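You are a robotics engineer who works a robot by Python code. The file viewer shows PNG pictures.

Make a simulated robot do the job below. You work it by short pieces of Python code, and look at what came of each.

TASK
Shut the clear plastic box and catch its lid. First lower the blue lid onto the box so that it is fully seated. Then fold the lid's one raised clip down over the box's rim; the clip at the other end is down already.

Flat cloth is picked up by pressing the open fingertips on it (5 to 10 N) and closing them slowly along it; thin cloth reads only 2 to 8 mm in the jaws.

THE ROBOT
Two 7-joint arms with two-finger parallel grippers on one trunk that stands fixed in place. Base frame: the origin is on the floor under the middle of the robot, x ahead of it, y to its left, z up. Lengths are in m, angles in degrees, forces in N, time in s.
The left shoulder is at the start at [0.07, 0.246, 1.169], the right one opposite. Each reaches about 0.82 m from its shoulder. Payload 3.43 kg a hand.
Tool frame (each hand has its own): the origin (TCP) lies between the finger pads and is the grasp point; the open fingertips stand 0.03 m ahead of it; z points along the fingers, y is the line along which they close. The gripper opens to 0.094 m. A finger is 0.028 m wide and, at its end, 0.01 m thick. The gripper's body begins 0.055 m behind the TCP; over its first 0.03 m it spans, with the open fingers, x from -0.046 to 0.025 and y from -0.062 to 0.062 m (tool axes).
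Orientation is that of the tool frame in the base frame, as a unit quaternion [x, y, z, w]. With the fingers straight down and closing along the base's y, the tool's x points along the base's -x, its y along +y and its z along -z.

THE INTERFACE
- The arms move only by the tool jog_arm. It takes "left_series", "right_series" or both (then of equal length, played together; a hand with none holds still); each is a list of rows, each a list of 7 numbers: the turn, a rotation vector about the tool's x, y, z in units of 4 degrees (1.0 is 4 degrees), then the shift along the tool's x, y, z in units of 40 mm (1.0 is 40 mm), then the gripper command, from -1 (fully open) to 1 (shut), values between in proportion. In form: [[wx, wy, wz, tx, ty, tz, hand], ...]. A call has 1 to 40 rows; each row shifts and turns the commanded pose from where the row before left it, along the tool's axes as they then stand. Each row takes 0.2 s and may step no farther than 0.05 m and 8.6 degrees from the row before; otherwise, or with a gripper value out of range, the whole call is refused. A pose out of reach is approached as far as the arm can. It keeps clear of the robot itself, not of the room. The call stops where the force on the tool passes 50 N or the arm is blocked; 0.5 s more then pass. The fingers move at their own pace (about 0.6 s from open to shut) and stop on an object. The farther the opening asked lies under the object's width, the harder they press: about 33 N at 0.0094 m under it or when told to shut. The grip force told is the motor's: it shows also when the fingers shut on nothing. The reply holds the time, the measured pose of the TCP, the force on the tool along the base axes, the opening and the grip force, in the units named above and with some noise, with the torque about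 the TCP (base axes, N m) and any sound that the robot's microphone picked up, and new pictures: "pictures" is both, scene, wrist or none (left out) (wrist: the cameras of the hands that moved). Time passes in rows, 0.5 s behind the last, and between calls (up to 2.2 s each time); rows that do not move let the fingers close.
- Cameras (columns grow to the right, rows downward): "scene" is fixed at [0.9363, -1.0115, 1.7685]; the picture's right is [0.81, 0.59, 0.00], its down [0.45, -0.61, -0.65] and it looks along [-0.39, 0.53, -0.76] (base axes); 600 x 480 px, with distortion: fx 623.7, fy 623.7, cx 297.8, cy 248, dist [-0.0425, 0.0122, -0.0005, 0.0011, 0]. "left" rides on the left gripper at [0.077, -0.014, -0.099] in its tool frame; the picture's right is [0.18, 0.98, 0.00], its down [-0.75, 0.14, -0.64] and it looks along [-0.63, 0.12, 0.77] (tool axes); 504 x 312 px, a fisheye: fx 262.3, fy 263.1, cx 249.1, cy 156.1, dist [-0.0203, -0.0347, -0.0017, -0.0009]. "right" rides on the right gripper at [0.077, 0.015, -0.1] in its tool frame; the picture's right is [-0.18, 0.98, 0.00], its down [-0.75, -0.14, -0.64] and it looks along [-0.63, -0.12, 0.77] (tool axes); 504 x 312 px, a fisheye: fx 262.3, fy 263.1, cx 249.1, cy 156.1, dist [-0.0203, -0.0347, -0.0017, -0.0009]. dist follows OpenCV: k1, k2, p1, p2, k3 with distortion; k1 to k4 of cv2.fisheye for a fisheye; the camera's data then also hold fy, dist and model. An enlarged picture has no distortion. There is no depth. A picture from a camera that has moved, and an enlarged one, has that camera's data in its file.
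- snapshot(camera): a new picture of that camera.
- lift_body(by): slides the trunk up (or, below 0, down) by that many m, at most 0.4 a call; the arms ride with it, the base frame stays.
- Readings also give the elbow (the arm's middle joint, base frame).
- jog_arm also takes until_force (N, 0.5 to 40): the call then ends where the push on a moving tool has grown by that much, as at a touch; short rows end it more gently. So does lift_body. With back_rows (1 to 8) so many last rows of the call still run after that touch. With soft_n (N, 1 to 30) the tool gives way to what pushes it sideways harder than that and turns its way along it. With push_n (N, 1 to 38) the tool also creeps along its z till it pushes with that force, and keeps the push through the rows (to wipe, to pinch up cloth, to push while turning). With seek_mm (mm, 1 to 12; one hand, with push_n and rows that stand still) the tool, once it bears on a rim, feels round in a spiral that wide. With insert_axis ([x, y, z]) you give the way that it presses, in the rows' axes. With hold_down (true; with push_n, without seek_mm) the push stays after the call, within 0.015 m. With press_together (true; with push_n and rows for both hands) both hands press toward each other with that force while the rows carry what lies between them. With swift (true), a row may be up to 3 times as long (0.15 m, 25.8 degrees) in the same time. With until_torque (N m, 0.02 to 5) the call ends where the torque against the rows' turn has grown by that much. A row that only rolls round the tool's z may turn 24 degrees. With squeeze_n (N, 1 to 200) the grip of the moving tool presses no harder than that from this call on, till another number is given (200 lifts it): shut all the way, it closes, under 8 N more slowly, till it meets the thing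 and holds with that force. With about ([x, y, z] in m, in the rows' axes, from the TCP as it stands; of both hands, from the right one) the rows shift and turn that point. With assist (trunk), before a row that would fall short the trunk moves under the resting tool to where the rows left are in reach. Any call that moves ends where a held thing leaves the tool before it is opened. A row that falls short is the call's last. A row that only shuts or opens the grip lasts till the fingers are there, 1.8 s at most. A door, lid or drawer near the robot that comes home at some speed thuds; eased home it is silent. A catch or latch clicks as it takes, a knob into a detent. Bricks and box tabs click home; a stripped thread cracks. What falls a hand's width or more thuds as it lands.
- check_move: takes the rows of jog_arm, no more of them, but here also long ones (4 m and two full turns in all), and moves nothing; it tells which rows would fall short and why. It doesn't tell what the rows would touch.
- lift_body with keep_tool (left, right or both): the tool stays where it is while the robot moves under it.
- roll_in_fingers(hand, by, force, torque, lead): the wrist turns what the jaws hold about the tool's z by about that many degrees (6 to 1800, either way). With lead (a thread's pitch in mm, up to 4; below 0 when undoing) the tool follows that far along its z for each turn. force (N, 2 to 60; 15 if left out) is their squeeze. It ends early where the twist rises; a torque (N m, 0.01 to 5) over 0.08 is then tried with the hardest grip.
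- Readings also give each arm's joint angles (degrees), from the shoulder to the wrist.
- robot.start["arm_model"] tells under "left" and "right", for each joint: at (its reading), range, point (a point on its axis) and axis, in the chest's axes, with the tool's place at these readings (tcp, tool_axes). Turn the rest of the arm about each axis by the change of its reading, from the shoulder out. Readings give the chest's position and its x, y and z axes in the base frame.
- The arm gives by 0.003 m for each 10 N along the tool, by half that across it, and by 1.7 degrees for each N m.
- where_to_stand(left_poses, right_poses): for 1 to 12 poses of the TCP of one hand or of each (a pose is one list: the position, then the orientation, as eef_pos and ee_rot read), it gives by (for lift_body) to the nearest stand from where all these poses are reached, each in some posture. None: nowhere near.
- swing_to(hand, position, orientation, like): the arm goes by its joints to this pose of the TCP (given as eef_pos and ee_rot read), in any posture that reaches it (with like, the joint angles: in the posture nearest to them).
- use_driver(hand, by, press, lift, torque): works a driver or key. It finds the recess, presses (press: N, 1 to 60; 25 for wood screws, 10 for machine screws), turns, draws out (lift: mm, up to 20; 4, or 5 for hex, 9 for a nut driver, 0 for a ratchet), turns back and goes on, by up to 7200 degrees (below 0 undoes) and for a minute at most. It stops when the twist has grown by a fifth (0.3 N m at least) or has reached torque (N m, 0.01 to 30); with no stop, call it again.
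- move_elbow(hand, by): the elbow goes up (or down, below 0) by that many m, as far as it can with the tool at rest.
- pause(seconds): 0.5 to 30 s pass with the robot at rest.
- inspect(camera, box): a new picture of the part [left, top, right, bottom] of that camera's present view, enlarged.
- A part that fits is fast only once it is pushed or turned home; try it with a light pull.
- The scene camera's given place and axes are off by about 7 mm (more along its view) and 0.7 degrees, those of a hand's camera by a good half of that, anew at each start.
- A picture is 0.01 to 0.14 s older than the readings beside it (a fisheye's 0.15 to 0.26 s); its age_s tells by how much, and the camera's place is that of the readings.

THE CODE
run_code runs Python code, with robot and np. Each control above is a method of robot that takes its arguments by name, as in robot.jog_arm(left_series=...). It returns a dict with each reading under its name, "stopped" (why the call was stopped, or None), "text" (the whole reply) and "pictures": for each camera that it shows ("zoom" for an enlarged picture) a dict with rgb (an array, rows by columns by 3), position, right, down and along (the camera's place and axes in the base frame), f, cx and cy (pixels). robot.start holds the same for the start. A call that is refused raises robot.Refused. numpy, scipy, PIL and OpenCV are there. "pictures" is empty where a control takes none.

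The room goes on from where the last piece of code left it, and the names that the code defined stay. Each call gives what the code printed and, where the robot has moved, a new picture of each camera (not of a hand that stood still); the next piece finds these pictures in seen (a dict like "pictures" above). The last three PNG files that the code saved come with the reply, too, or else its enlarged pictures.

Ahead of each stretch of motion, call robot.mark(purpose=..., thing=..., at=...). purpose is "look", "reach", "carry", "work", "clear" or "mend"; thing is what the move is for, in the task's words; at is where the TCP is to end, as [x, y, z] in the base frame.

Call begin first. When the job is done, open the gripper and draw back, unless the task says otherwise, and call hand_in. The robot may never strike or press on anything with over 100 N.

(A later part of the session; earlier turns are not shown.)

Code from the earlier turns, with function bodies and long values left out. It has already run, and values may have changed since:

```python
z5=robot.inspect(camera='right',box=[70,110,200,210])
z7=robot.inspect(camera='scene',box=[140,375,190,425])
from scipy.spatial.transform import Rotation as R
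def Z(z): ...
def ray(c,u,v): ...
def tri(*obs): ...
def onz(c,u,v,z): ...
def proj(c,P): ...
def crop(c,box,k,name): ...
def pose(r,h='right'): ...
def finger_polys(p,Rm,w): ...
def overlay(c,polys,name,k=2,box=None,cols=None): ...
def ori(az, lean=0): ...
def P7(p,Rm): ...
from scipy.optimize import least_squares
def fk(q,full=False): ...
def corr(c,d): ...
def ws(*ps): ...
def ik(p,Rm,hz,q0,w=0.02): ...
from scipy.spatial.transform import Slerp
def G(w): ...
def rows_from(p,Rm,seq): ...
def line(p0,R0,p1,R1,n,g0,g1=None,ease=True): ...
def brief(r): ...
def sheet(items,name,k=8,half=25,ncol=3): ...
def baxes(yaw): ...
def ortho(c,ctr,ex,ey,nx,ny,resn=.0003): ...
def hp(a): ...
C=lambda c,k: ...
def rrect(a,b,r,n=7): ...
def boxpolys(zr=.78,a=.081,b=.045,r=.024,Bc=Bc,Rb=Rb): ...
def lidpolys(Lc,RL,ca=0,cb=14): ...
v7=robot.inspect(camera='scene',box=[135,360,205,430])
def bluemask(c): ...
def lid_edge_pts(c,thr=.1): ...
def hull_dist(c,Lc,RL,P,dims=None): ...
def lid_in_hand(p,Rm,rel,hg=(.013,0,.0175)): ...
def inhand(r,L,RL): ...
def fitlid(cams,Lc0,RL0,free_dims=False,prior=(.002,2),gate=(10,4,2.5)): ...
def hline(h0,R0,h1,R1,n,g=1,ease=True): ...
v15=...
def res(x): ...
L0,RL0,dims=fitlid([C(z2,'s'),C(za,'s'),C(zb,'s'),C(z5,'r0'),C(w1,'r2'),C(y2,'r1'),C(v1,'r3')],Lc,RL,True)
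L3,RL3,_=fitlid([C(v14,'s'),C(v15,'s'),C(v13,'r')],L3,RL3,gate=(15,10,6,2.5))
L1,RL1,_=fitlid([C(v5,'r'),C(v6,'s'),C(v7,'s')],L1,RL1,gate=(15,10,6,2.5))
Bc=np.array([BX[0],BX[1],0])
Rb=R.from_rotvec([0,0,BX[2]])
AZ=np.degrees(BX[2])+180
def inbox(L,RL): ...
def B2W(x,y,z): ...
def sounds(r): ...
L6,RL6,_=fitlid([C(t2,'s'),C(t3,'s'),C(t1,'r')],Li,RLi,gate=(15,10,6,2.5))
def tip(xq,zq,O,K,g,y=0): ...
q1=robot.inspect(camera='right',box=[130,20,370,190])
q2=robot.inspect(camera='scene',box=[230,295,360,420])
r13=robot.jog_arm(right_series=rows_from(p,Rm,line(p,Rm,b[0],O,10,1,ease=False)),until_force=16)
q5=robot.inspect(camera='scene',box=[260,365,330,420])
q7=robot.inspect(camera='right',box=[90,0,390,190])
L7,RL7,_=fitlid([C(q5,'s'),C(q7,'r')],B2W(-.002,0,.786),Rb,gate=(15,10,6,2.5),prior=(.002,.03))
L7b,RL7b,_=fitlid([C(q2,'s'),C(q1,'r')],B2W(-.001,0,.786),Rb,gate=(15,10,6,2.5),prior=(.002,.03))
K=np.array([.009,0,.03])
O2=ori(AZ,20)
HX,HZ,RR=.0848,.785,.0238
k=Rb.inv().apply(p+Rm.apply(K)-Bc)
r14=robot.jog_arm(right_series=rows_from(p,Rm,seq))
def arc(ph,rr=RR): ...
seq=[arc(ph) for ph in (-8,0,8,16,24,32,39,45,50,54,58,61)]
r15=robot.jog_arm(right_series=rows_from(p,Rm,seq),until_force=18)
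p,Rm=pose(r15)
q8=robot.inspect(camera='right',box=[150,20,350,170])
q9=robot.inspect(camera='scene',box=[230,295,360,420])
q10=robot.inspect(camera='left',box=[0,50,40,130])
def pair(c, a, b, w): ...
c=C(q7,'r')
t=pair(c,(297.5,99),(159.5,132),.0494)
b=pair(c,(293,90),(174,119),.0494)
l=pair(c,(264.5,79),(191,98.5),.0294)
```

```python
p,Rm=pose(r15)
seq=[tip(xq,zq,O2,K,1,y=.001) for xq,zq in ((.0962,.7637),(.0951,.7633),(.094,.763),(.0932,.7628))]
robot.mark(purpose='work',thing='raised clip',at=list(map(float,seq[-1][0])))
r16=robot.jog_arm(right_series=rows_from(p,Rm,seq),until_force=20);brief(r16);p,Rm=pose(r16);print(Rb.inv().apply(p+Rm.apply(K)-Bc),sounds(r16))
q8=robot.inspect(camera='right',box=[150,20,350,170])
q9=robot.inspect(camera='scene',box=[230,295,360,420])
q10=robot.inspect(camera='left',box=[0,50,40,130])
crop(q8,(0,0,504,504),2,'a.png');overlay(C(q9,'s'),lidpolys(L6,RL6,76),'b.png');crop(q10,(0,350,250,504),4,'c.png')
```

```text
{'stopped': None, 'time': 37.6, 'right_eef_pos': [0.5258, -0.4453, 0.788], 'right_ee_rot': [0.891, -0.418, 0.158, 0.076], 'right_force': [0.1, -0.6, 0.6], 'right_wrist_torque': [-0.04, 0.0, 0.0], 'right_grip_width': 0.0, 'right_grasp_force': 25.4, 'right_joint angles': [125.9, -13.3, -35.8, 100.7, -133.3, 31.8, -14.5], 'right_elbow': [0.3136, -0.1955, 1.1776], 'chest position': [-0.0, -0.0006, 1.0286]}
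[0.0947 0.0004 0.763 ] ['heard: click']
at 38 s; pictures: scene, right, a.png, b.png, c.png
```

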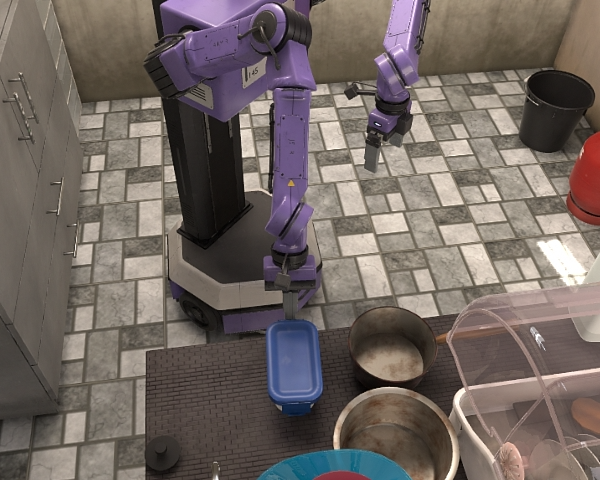

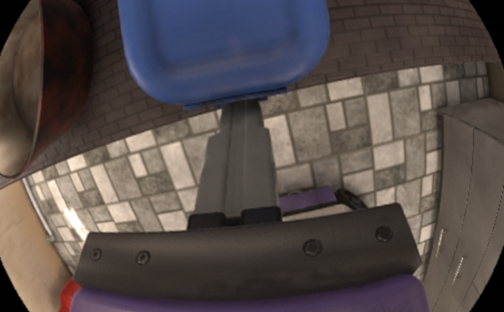

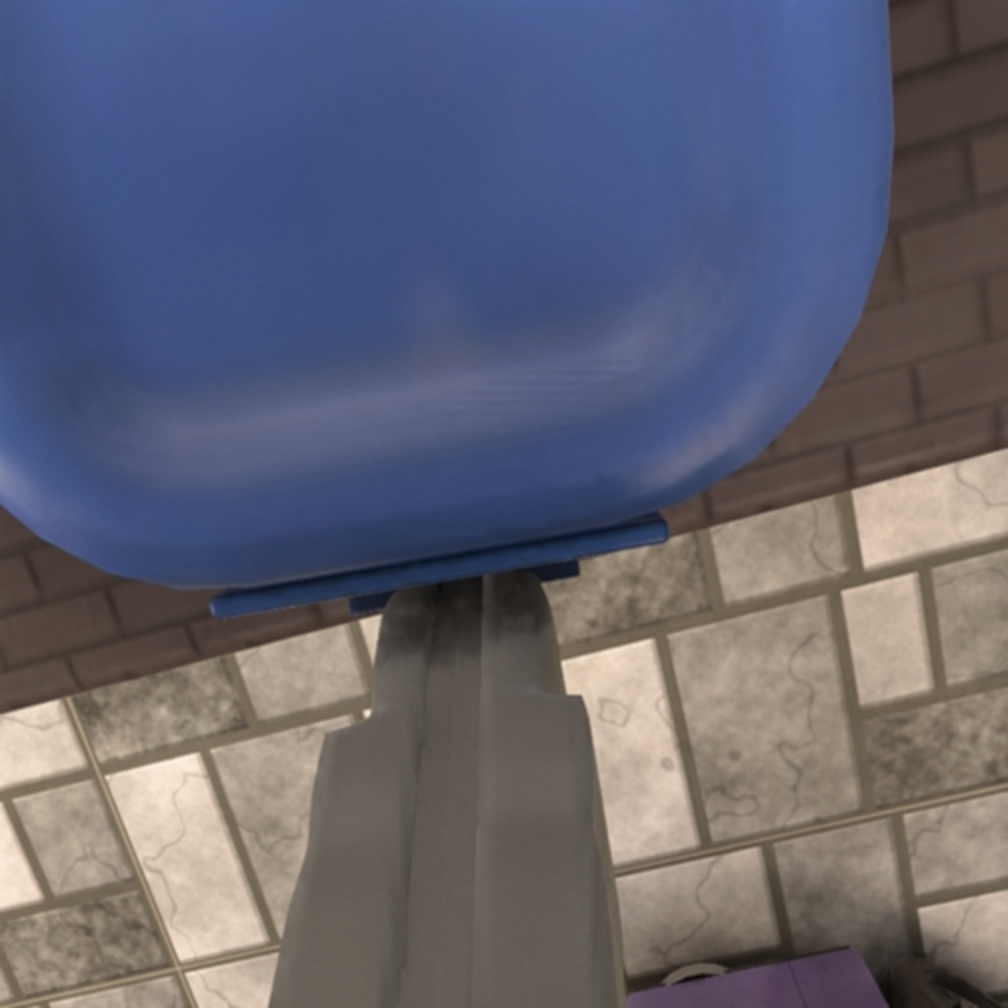

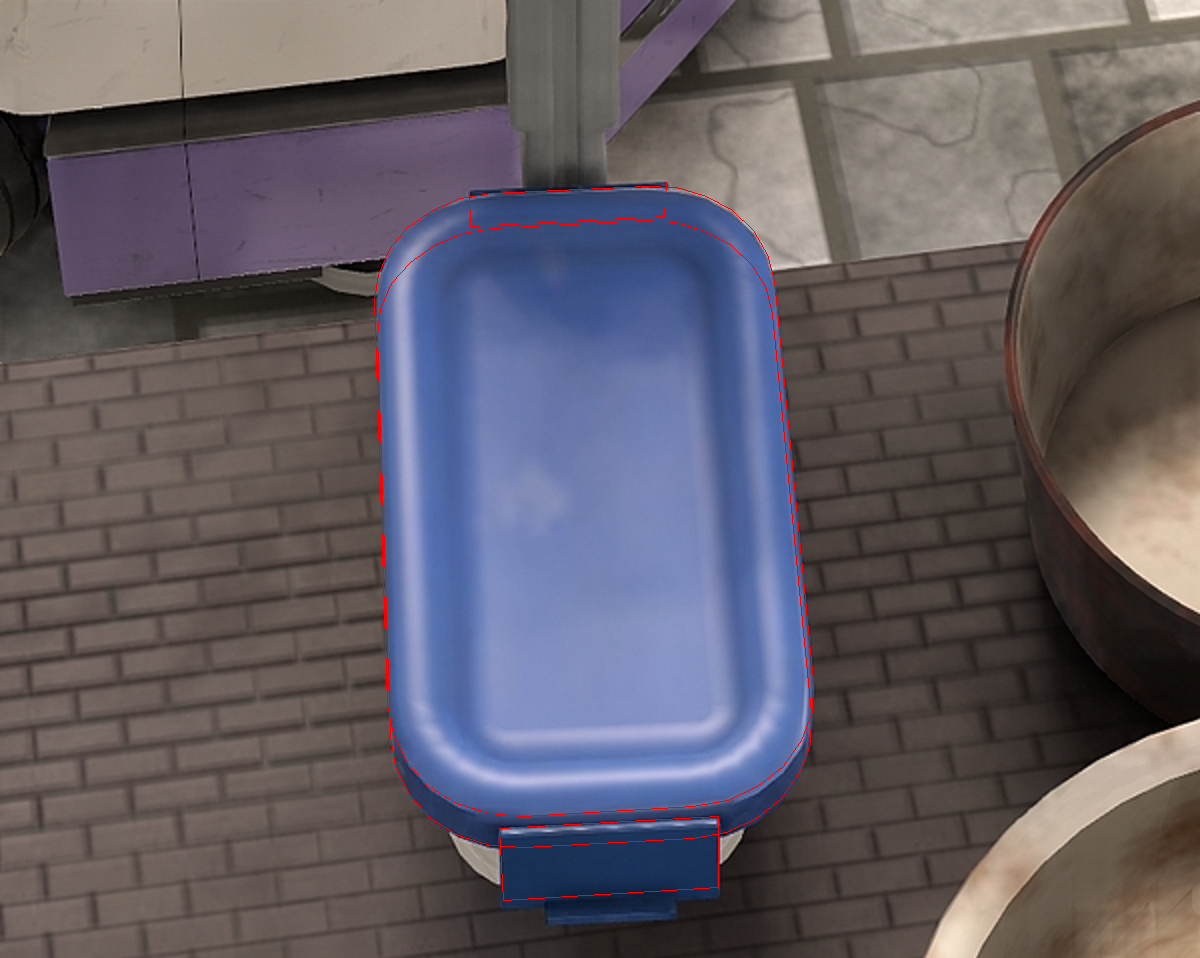

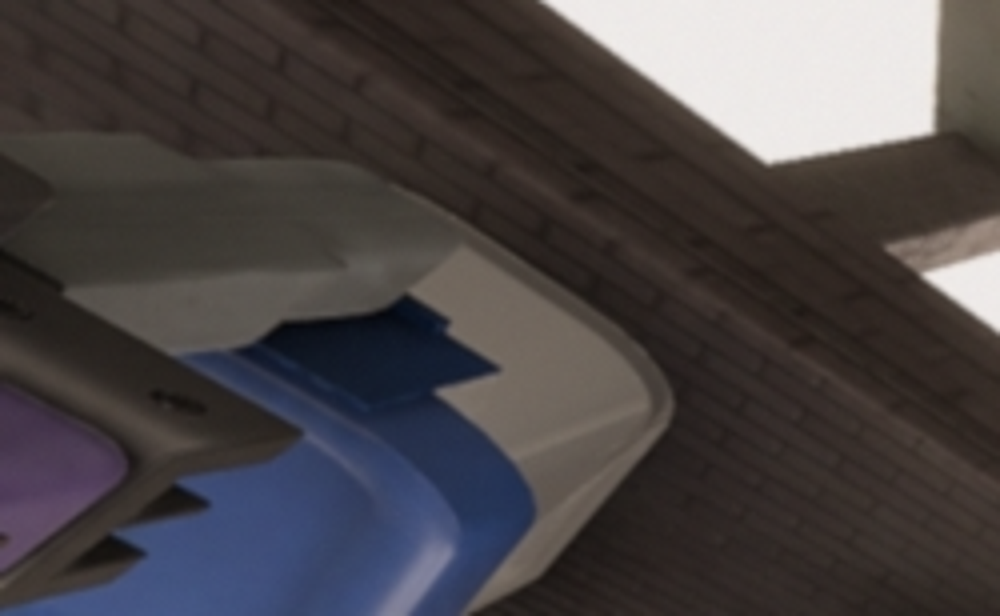

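```python
c=C(q8,'r')
t=pair(c,(333.5,269.5),(107,308.5),.0494);l=pair(c,(289.5,287),(176.5,307),.0294)
print(t,l,l-t,'lip angle',np.degrees(np.arctan2(t[2]-l[2],l[0]-t[0])),'before',np.degrees(np.arctan2(.7836-.7648,.096-.0848)),'far',np.degrees(np.arctan2(.7844-.7635,.1012-.09)))
def clip_angle(c,L,RL,top,bot,side):
    out=[]
    for uv in (top,bot):
        o,d=ray(c,*uv);o=RL.inv().apply(o-L);d=RL.inv().apply(d);out.append(o+d*(side*.0247-o[1])/d[1])
    v=out[1]-out[0];return out,np.degrees(np.arctan2(-v[0],-v[2])),np.linalg.norm(v),np.degrees(np.arcsin(-v[0]/.0242))
sheet([(z7,219,334),(z7,196,388),(v7,199,343),(v7,206,385),(v15,92,285),(v15,102,330)],'a.png')
print(clip_angle(C(z7,'s'),L0,RL0,(219,334),(196,388),-1))
print(clip_angle(C(v7,'s'),L1,RL1,(199,343),(206,385),-1))
print(clip_angle(C(v15,'s'),L3,RL3,(92,285),(102,330),-1))
q11=robot.inspect(camera='scene',box=[270,385,325,425]);crop(q11,(0,0,600,479),2,'b.png')
```

```text
[ 0.0878 -0.0001  0.7828] [0.0932 0.     0.7601] [ 0.0054  0.0001 -0.0227] lip angle 76.65471014034549 before 59.21585347367345 far 61.81380290926863
([array([-0.0877, -0.0247, -0.0039]), array([-0.0936, -0.0247, -0.0246])], np.float64(15.995892831041555), np.float64(0.021494789566837983), np.float64(14.16787999331733))
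([array([-0.087 , -0.0247, -0.0021]), array([-0.0931, -0.0247, -0.0247])], np.float64(14.981302984202308), np.float64(0.02342144458931508), np.float64(14.488596833723259))
([array([-0.087 , -0.0247, -0.002 ]), array([-0.0931, -0.0247, -0.0248])], np.float64(15.075798105741974), np.float64(0.023555133304108102), np.float64(14.664925631004584))
at 38 s; pictures: a.png, b.png
```

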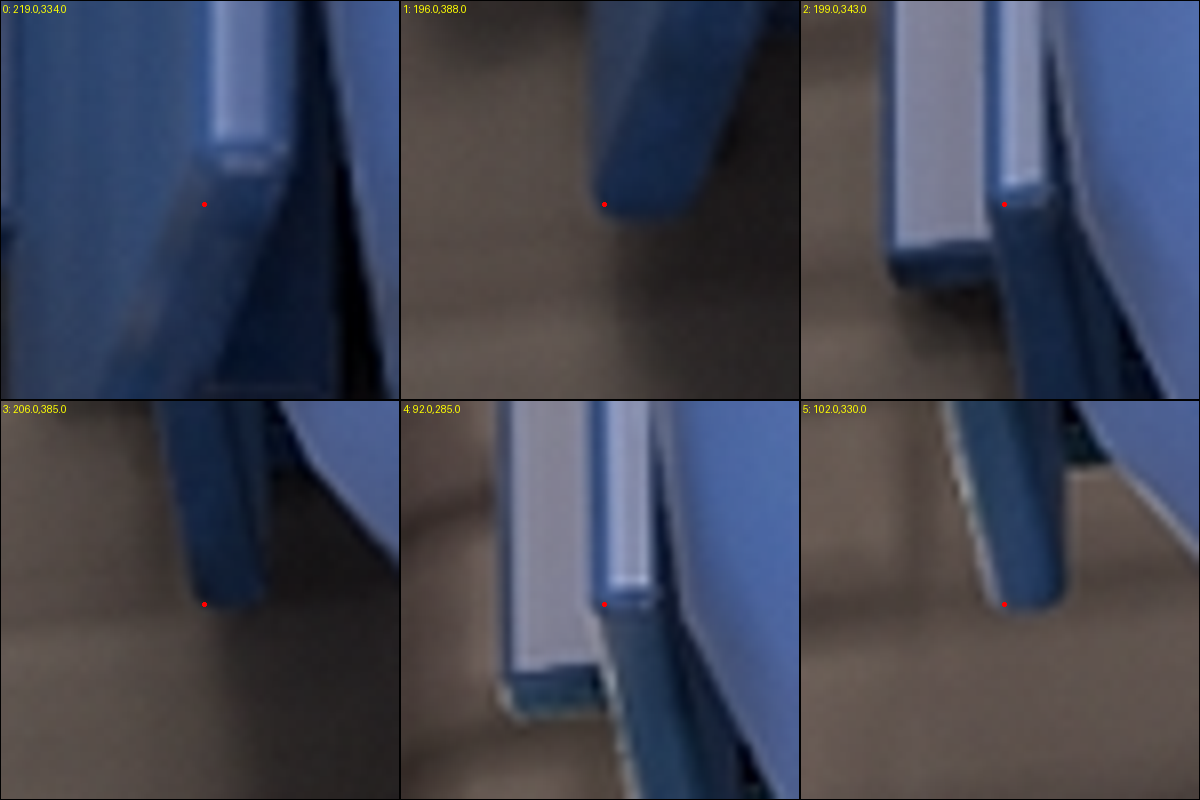

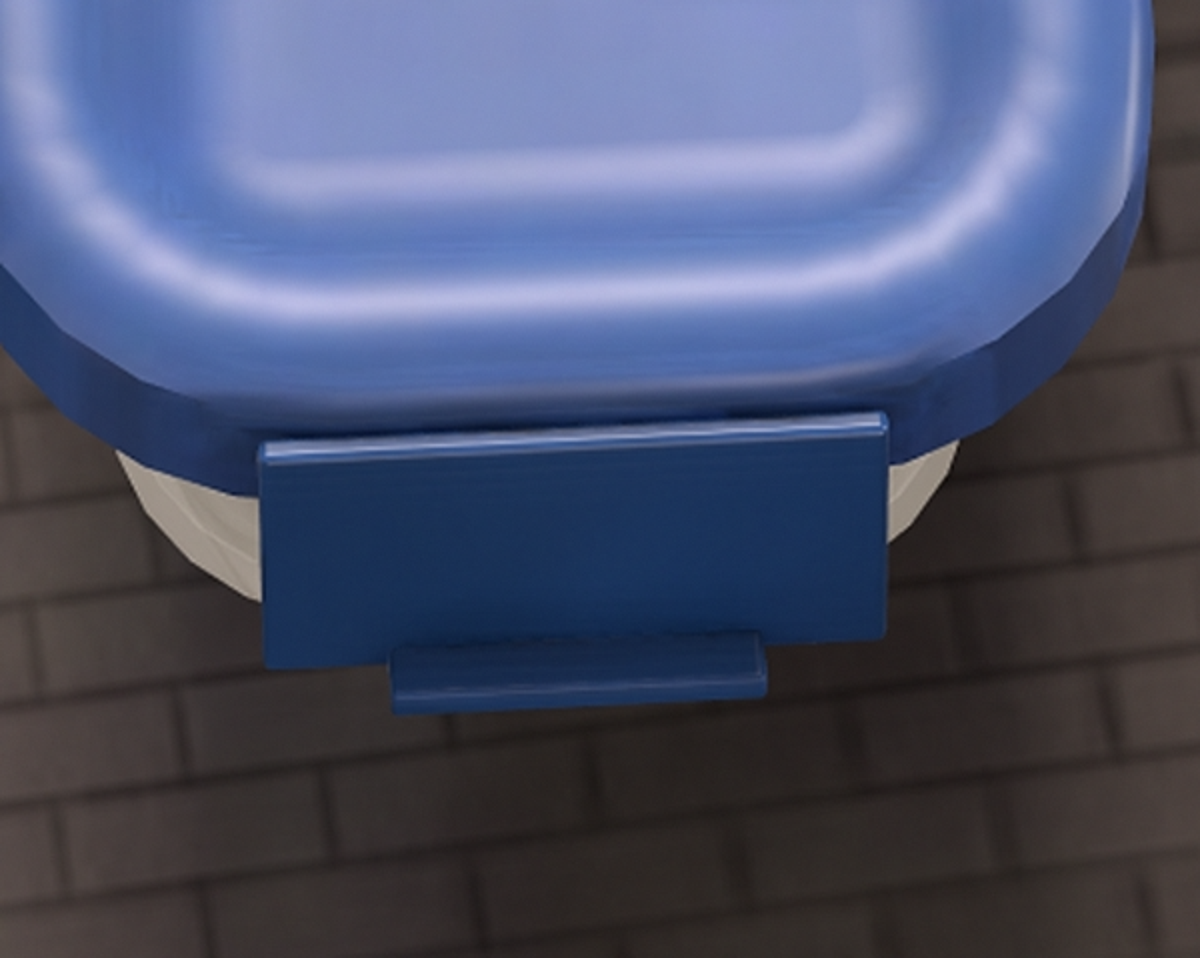

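```python
sheet([(z5,115.5,155),(z7,236,363),(z5,102,146.5),(z5,105.5,147),(z7,196,390),(z7,206,390)],'a.png',k=10,half=20)
def sym(a,b):
    f=lambda x:np.r_[proj(C(z5,'r0'),L0+RL0.apply([x[0],x[1],x[2]]))[0]-a,proj(C(z7,'s'),L0+RL0.apply([x[0],-x[1],x[2]]))[0]-b,(x[2]+.025)/.002]
    so=least_squares(f,[-.085,.022,-.025],x_scale=.001);return so.x,so.fun.round(1)
print('hook tip',sym((115.5,155),(236,363)));print('plate outer',sym((102,146.5),(196,390)));print('plate inner',sym((105.5,147),(206,390)))
# near clip angle from the hand camera with the known plate size
c=C(q8,'r');t=pair(c,(333.5,269.5),(107,308.5),.0494)
for th in (75,80,85,90,95):
    a=np.radians(th);l=t+.0213*np.array([np.cos(a),0,-np.sin(a)])+.0052*np.array([np.sin(a),0,np.cos(a)]);print(th,proj(c,B2W(*l)),'seen 297')
c=C(q11,'s');t=Rb.inv().apply(onz(c,286,223.5,.7845)-Bc);print(t)
for th in (12,14,16,18):
    a=np.radians(th);print(th,proj(c,B2W(*(t+.024*np.array([-np.sin(a),0,-np.cos(a)])))),'seen 326.5')
```

```text
hook tip (array([-0.0864,  0.0192, -0.027 ]), array([ 1.3,  2.2, -0.8,  0.5, -1. ]))
plate outer (array([-0.0936,  0.025 , -0.0248]), array([-0.1, -0.2,  0.1, -0. ,  0.1]))
plate inner (array([-0.0918,  0.0251, -0.025 ]), array([ 0.4,  0.4, -0.2,  0.1,  0. ]))
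75 [[234.3327 319.7544]] seen 297
80 [[233.3512 312.421 ]] seen 297
85 [[232.2697 304.9543]] seen 297
90 [[231.0928 297.3849]] seen 297
95 [[229.8251 289.7434]] seen 297
[-0.0883 -0.      0.7845]
12 [[285.6116 319.9201]] seen 326.5
14 [[285.9423 324.1192]] seen 326.5
16 [[286.2736 328.2025]] seen 326.5
18 [[286.6049 332.165 ]] seen 326.5
at 38 s; pictures: a.png
```

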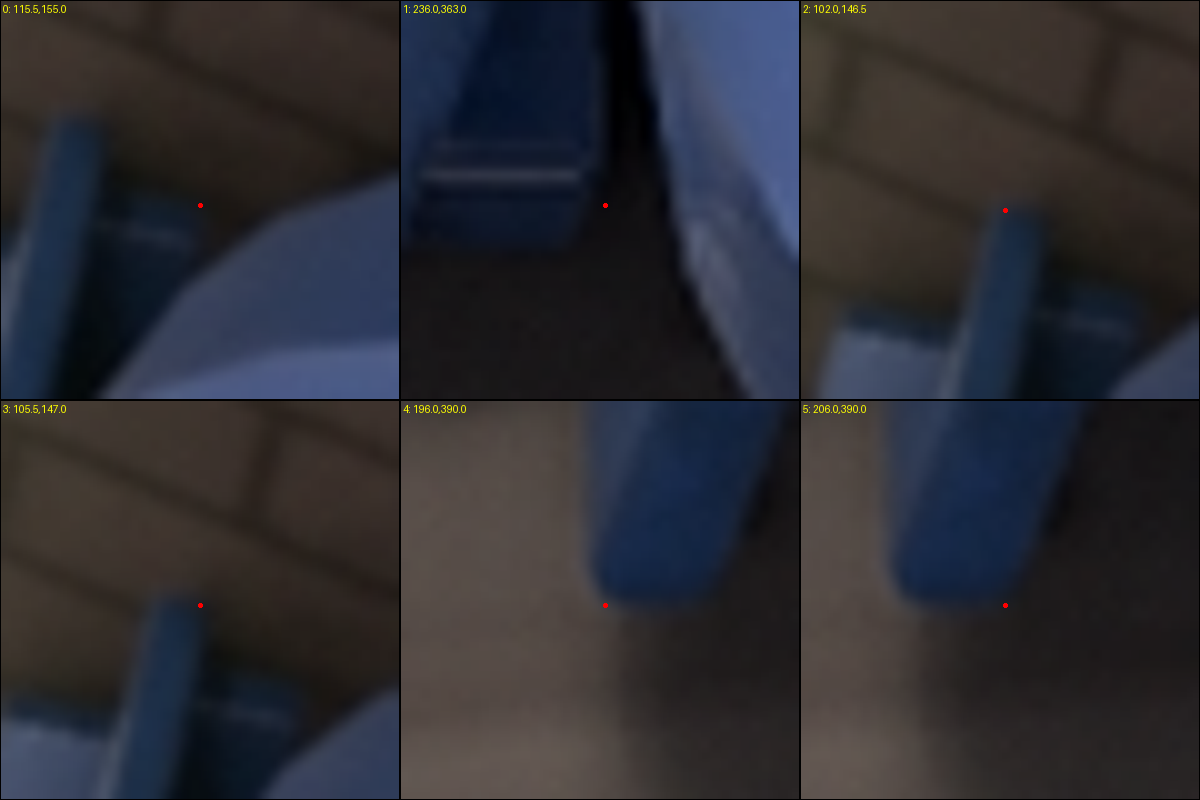

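```python
K2=np.array([-.014,-.047,.03])
def tilt(O,lx,ly):
    up=Rb.apply([np.sin(np.radians(lx)),np.sin(np.radians(ly)),0]);a=np.cross([0,0,1],up);n=np.linalg.norm(a)
    return R.from_rotvec(a/n*np.arcsin(n))*O
p,Rm=pose(r16)
def plan(O3):
    seq=[tip(.098,.767,O2,K,1),tip(.102,.782,O2,K,1),tip(.102,.802,O2,K,.8)]
    hv=tip(-.099,.822,O3,K2,-1,y=.002)
    P0=seq[-1][0];n=11;sl=Slerp([0,1],R.concatenate([O2,O3]))
    for i in range(1,n+1):
        t=i/n;w=t*t*(3-2*t)
        seq.append((P0+(hv[0]-P0)*w+[0,0,.02*np.sin(np.pi*t)**.7],sl(w),max(-1,.8-2.6*t)))
    for zq in (.808,.794,.783,.777): seq.append(tip(-.0985,zq,O3,K2,-1,y=.002))
    return seq
for lx,ly in ((9,10),(10,11),(12,12)):
    O3=tilt(ori(255),lx,ly);seq=plan(O3);full=seq+[tip(-.095,.762,O3,K2,-1,y=.002)]
    w=full[-1][0]-O3.apply([0,0,.19]);print(lx,ly,np.linalg.norm(w-[.07,-.246,1.0286]),robot.check_move(right_series=rows_from(p,Rm,full))['text'])
    print([Rb.inv().apply(q-Bc).round(4).tolist() for q in finger_polys(full[-1][0],O3,.094)[1::2]])
print(np.abs(np.array(rows_from(p,Rm,seq))).max(0))
```

```text
9 10 0.6106755812383263 every row is in reach
[[[-0.095, 0.002, 0.762], [-0.103, -0.0036, 0.7643], [-0.1192, 0.0192, 0.7628], [-0.1112, 0.0248, 0.7605]], [[-0.0198, 0.0542, 0.7406], [-0.0118, 0.0597, 0.7383], [-0.028, 0.0825, 0.7368], [-0.036, 0.077, 0.7391]]]
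10 11 0.6066553381453113 every row is in reach
[[[-0.095, 0.002, 0.762], [-0.103, -0.0035, 0.7645], [-0.1192, 0.0192, 0.7629], [-0.1112, 0.0247, 0.7604]], [[-0.0202, 0.0538, 0.7383], [-0.0122, 0.0593, 0.7358], [-0.0285, 0.082, 0.7342], [-0.0365, 0.0765, 0.7368]]]
12 12 0.5994179170824911 every row is in reach
[[[-0.095, 0.002, 0.762], [-0.1029, -0.0034, 0.7649], [-0.1191, 0.0193, 0.7635], [-0.1113, 0.0248, 0.7606]], [[-0.021, 0.0532, 0.7348], [-0.0131, 0.0586, 0.7319], [-0.0294, 0.0814, 0.7305], [-0.0373, 0.0759, 0.7334]]]
[0.2461 0.4406 1.9271 0.6265 0.2132 0.4698 1.    ]
at 38 s; pictures: scene
```

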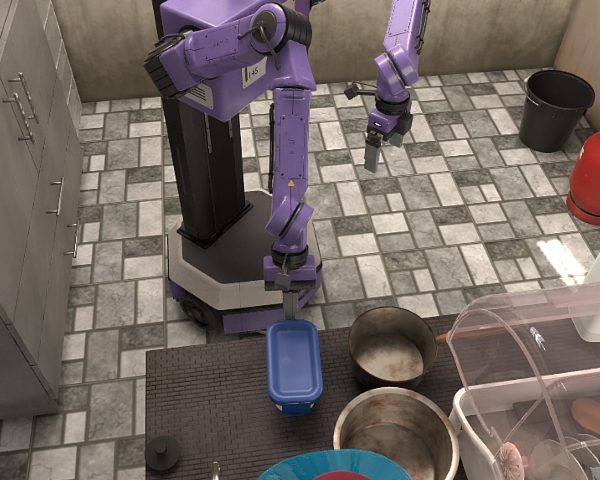

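```python
O3=tilt(ori(255),9,10);seq=plan(O3)
seq=[(P+Rb.apply([0,.004*min(1,max(0,(i-2)/11)),0]),O,g) for i,(P,O,g) in enumerate(seq)]
zm=[min(q[:,2].min() for q in finger_polys(P,O,.047*(1-g))) for P,O,g in seq];print(np.round(zm,3))
assert min(zm[3:14])>.793
robot.mark(purpose='reach',thing='clip at the other end',at=list(map(float,seq[-1][0])))
r17=robot.jog_arm(right_series=rows_from(p,Rm,seq));brief(r17);p,Rm=pose(r17);print(Rb.inv().apply(p+Rm.apply(K2)-Bc),sounds(r17))
g1=robot.inspect(camera='right',box=[110,60,260,190])
g2=robot.inspect(camera='scene',box=[245,365,335,435])
crop(g1,(0,0,504,504),2,'a.png');crop(g2,(0,0,600,479),2,'b.png')
```

```text
[0.759 0.774 0.794 0.802 0.807 0.811 0.813 0.814 0.814 0.813 0.812 0.809
 0.805 0.797 0.783 0.769 0.758 0.752]
{'stopped': None, 'time': 41.7, 'right_eef_pos': [0.6028, -0.6142, 0.7942], 'right_ee_rot': [-0.605, 0.788, -0.074, 0.091], 'right_force': [0.1, 0.3, -0.4], 'right_wrist_torque': [0.02, 0.02, -0.02], 'right_grip_width': 0.094, 'right_grasp_force': 0.0, 'right_joint angles': [98.2, 22.2, -52.8, 35.3, -139.6, 77.9, 29.8], 'right_elbow': [0.3315, -0.3765, 1.0486], 'chest position': [-0.0003, -0.0, 1.0305]}
[-0.0995  0.0068  0.7764] []
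at 42 s; pictures: scene, right, a.png, b.png
```

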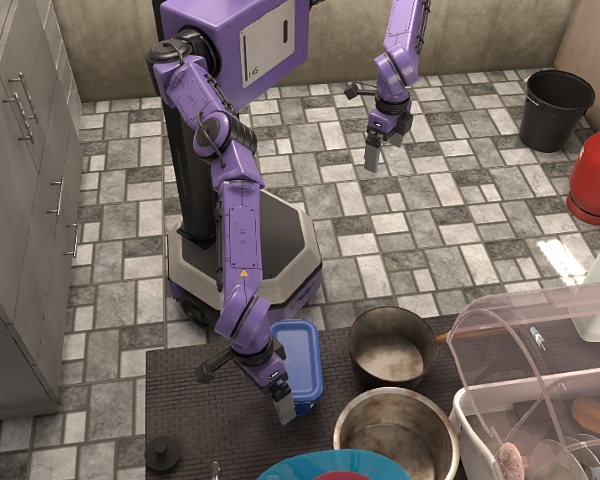

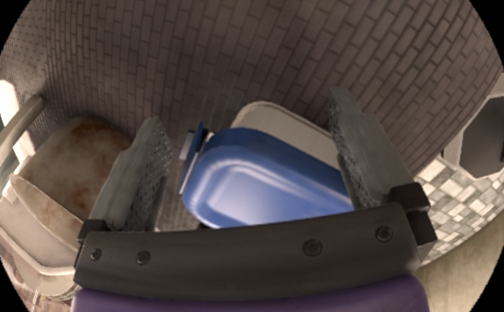

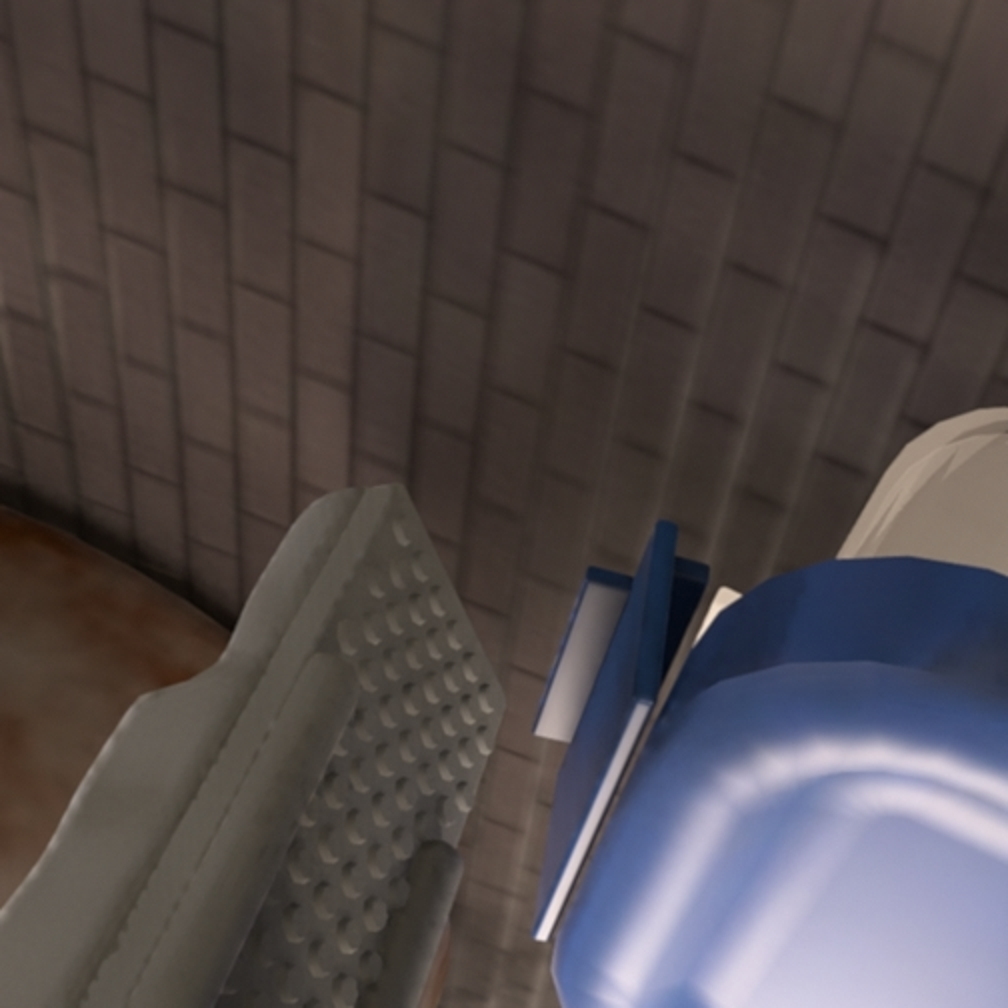

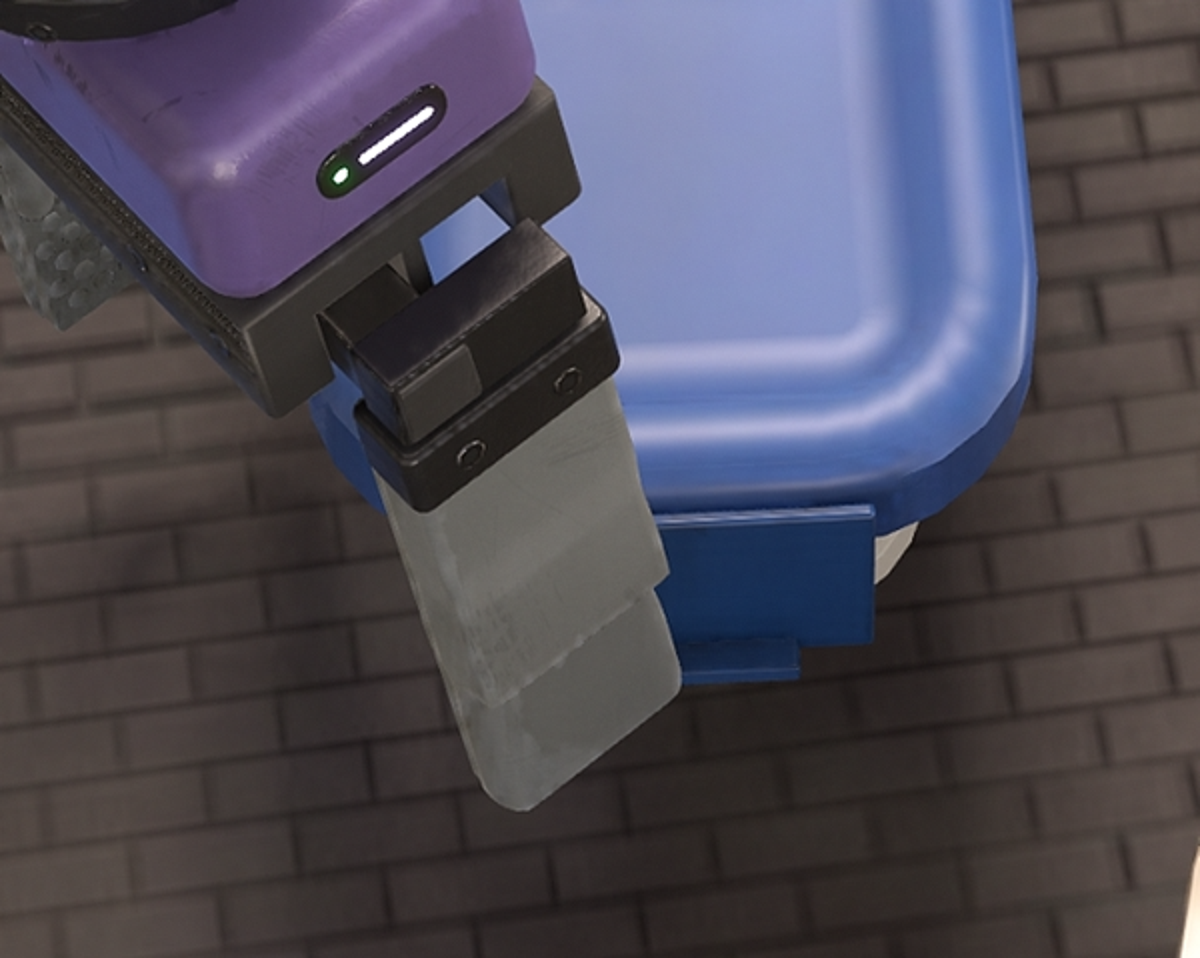

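```python
c=C(g1,'r')
print('lip',pair(c,(292.5,290),(267,367),.0294),'top',pair(c,(317,350),(267.5,469),.0494))
print('tri lip',Rb.inv().apply(tri((c,267,367),(C(g2,'s'),399.5,334))[0]-Bc),'tri top',Rb.inv().apply(tri((c,267.5,469),(C(g2,'s'),437,258))[0]-Bc))
o,d=ray(c,252,352);P=p+Rm.apply(K2);Q=o+d*((P-o)@d);print('corner seen',Rb.inv().apply(Q-Bc),'kin',Rb.inv().apply(P-Bc))
```

```text
lip [-0.0996 -0.0007  0.7637] top [-0.0888 -0.0026  0.7827]
tri lip [-0.0993 -0.0149  0.7641] tri top [-0.0884 -0.0249  0.7842]
corner seen [-0.1015  0.0061  0.7776] kin [-0.0995  0.0068  0.7764]
at 42 s; pictures: none, as the robot has not moved
```

```python
seq=[tip(xq,zq,O3,K2,-1,y=.006) for xq,zq in ((-.097,.772),(-.095,.767),(-.094,.764),(-.093,.7625),(-.092,.7617),(-.091,.7612))]
robot.mark(purpose='work',thing='clip at the other end',at=list(map(float,seq[-1][0])))
r18=robot.jog_arm(right_series=rows_from(p,Rm,seq),until_force=6);brief(r18);p,Rm=pose(r18);print(Rb.inv().apply(p+Rm.apply(K2)-Bc),sounds(r18))
g1=robot.inspect(camera='right',box=[110,60,260,190])
g2=robot.inspect(camera='scene',box=[245,365,335,435])
g3=robot.inspect(camera='left',box=[0,50,40,130])
crop(g1,(0,0,504,504),2,'a.png');crop(g2,(0,0,600,479),2,'b.png');crop(g3,(0,350,250,504),4,'c.png')
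```

```text
{'stopped': None, 'time': 43.4, 'right_eef_pos': [0.5979, -0.6062, 0.7784], 'right_ee_rot': [-0.605, 0.788, -0.075, 0.091], 'right_force': [-0.5, 0.6, 1.6], 'right_wrist_torque': [0.03, -0.06, 0.04], 'right_grip_width': 0.094, 'right_grasp_force': 0.1, 'right_joint angles': [98.8, 19.9, -51.9, 40.7, -137.7, 74.4, 28.5], 'right_elbow': [0.3333, -0.3666, 1.0522], 'chest position': [-0.0003, 0.0001, 1.0305]}
[-0.0903  0.0054  0.7607] ['heard: click']
at 43 s; pictures: scene, right, a.png, b.png, c.png
```

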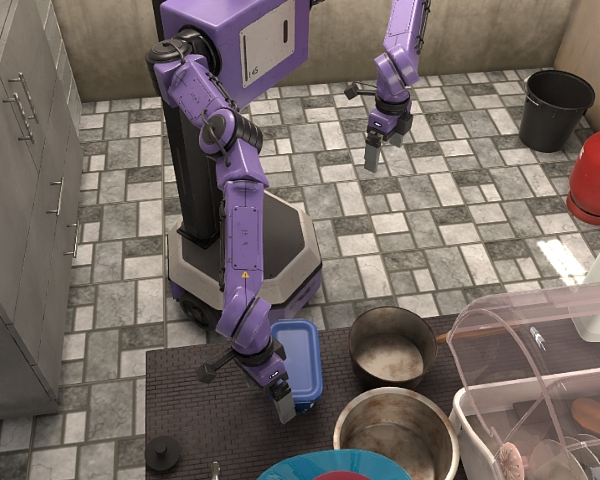

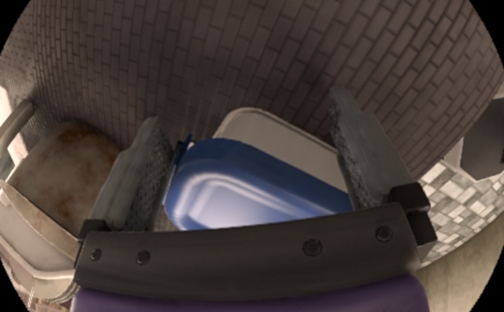

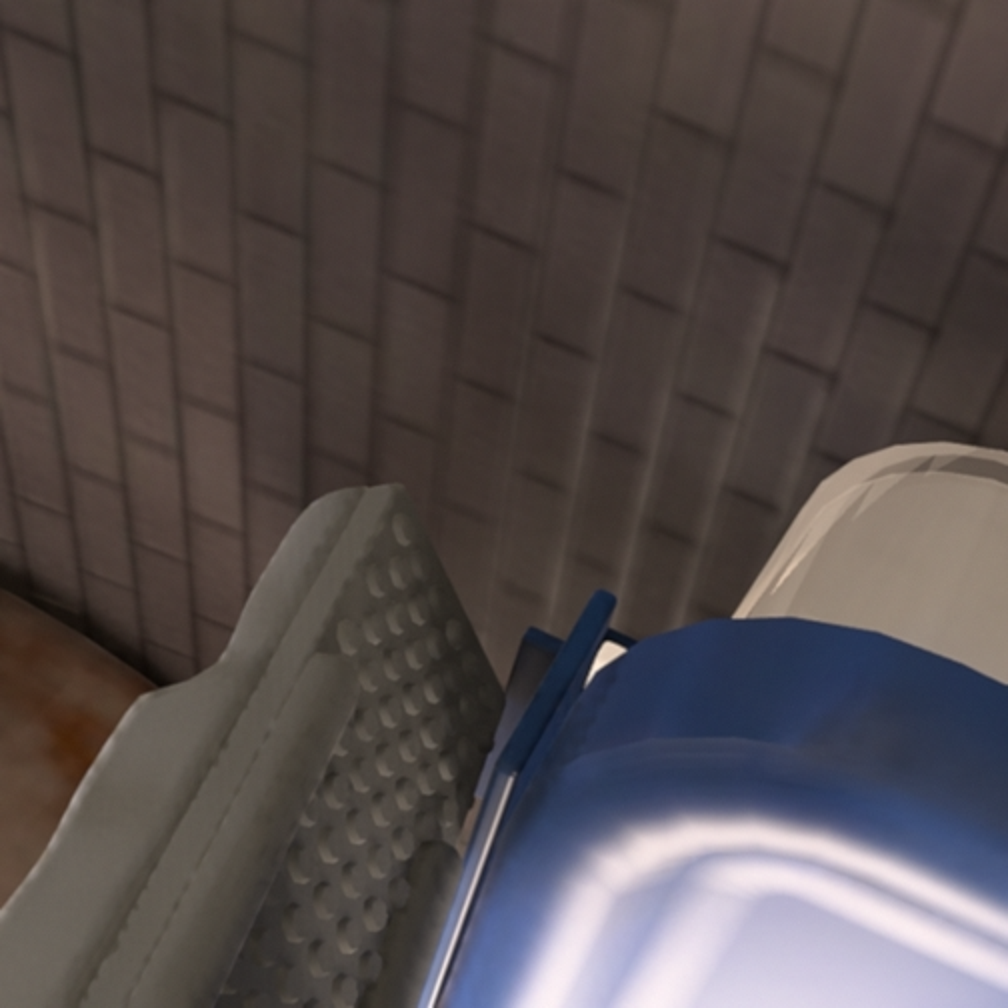

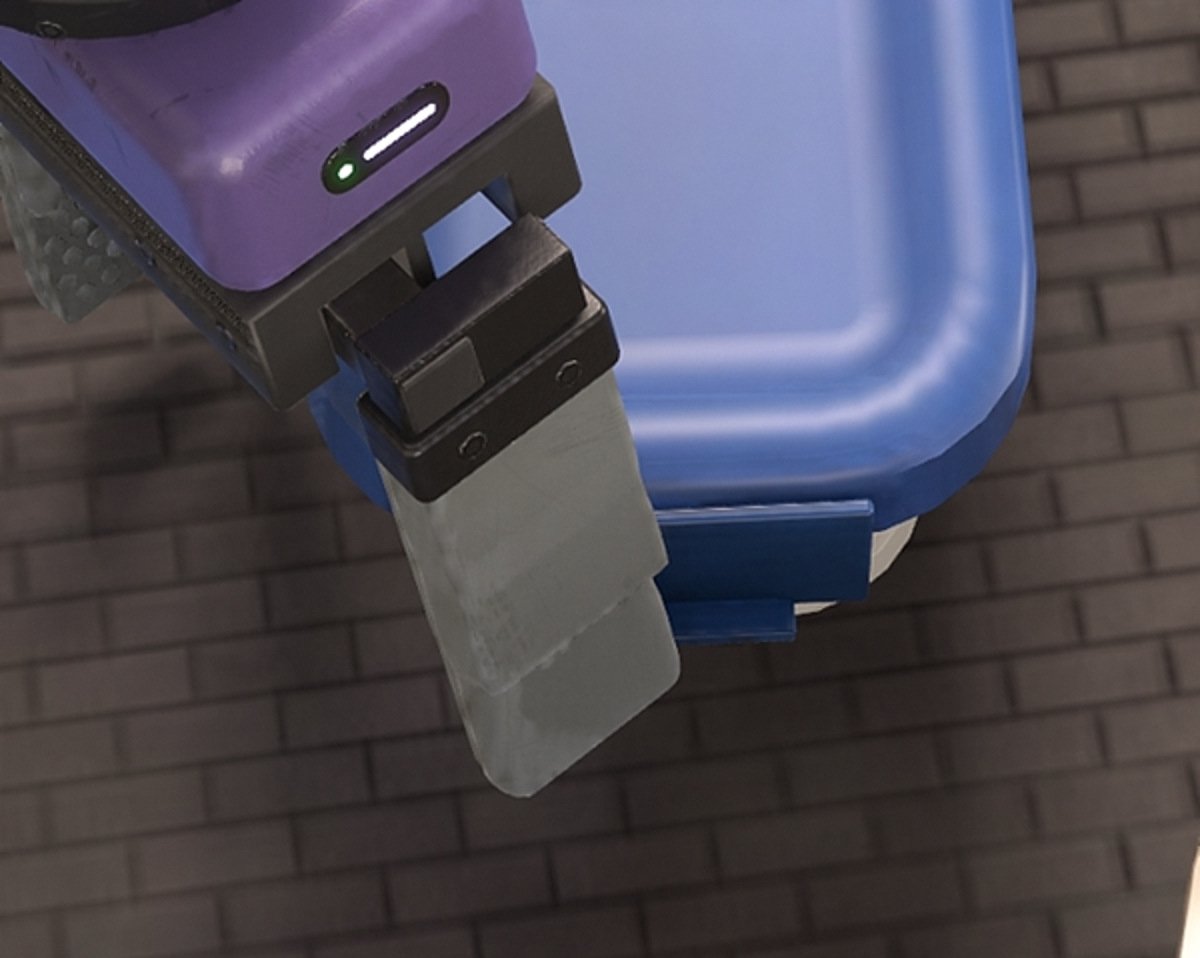

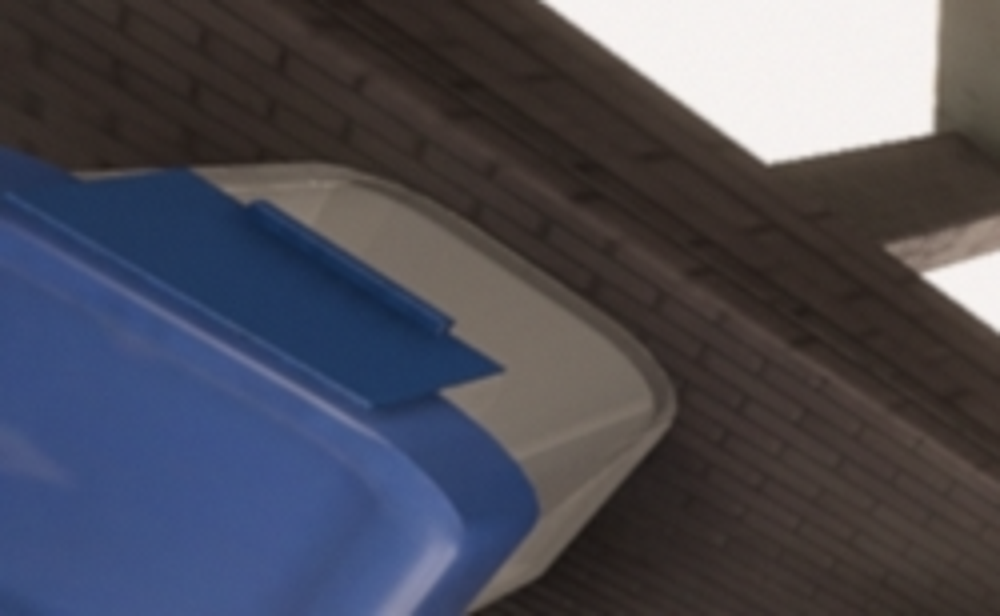

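```python
seq=[tip(xq,zq,O3,K2,-1,y=yq) for xq,yq,zq in ((-.093,.006,.765),(-.096,.008,.778),(-.097,.011,.80),(-.094,.018,.83),(-.08,.03,.86),(-.055,.05,.884),(-.025,.072,.90),(.0,.092,.91),(.012,.102,.914))]
rows=rows_from(p,Rm,seq);ck=robot.check_move(right_series=rows)['text'];print(ck)
if 'every row' in ck:
    robot.mark(purpose='clear',thing='clear plastic box',at=list(map(float,seq[-1][0])))
    r19=robot.jog_arm(right_series=rows);brief(r19);print(sounds(r19))
    f1=robot.inspect(camera='right',box=[60,0,330,160])
    f2=robot.inspect(camera='scene',box=[230,300,360,425])
    f3=robot.inspect(camera='left',box=[0,50,40,130])
```

```text
every row is in reach
{'stopped': None, 'time': 45.7, 'right_eef_pos': [0.4582, -0.5898, 0.9301], 'right_ee_rot': [-0.604, 0.788, -0.078, 0.092], 'right_force': [0.0, -0.1, -0.6], 'right_wrist_torque': [0.01, -0.03, 0.03], 'right_grip_width': 0.094, 'right_grasp_force': 0.2, 'right_joint angles': [131.2, 2.8, -63.6, 88.0, -143.2, 77.8, 5.5], 'right_elbow': [0.2949, -0.29, 1.2097], 'chest position': [-0.0004, 0.0001, 1.0305]}
[]
at 46 s; pictures: scene, right, 149_zoom.png, 150_zoom.png, 151_zoom.png
```

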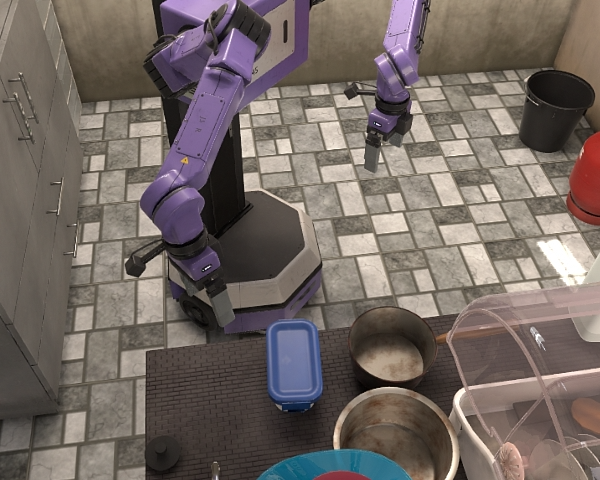

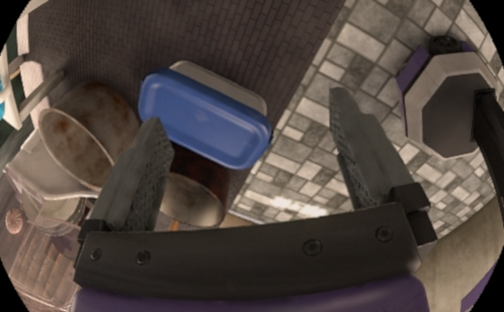

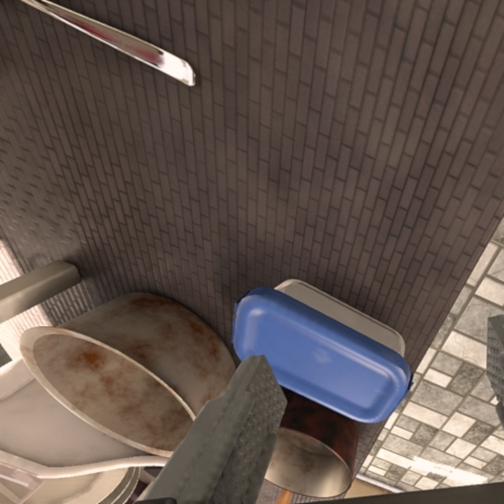

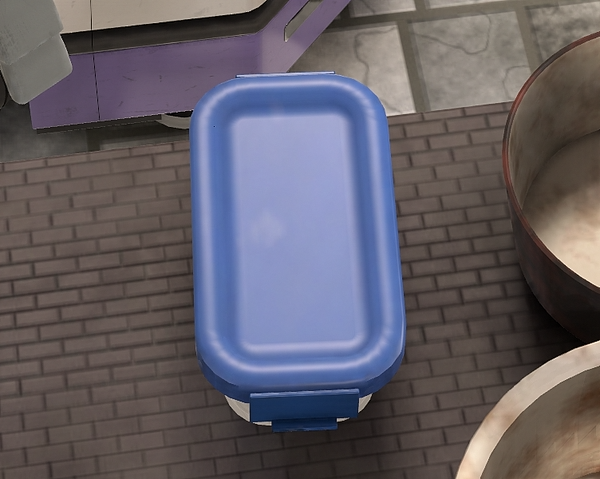

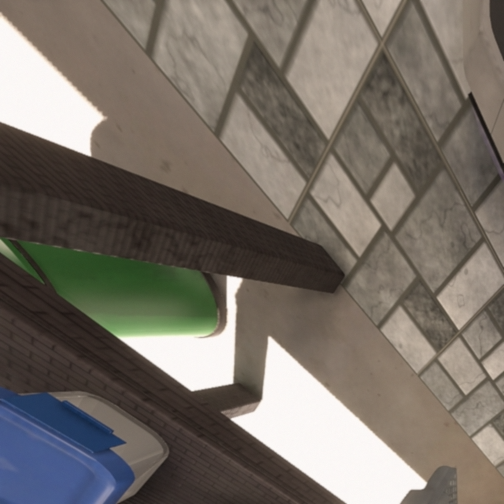

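Request:
hand_in()

```text
Handed in.
```

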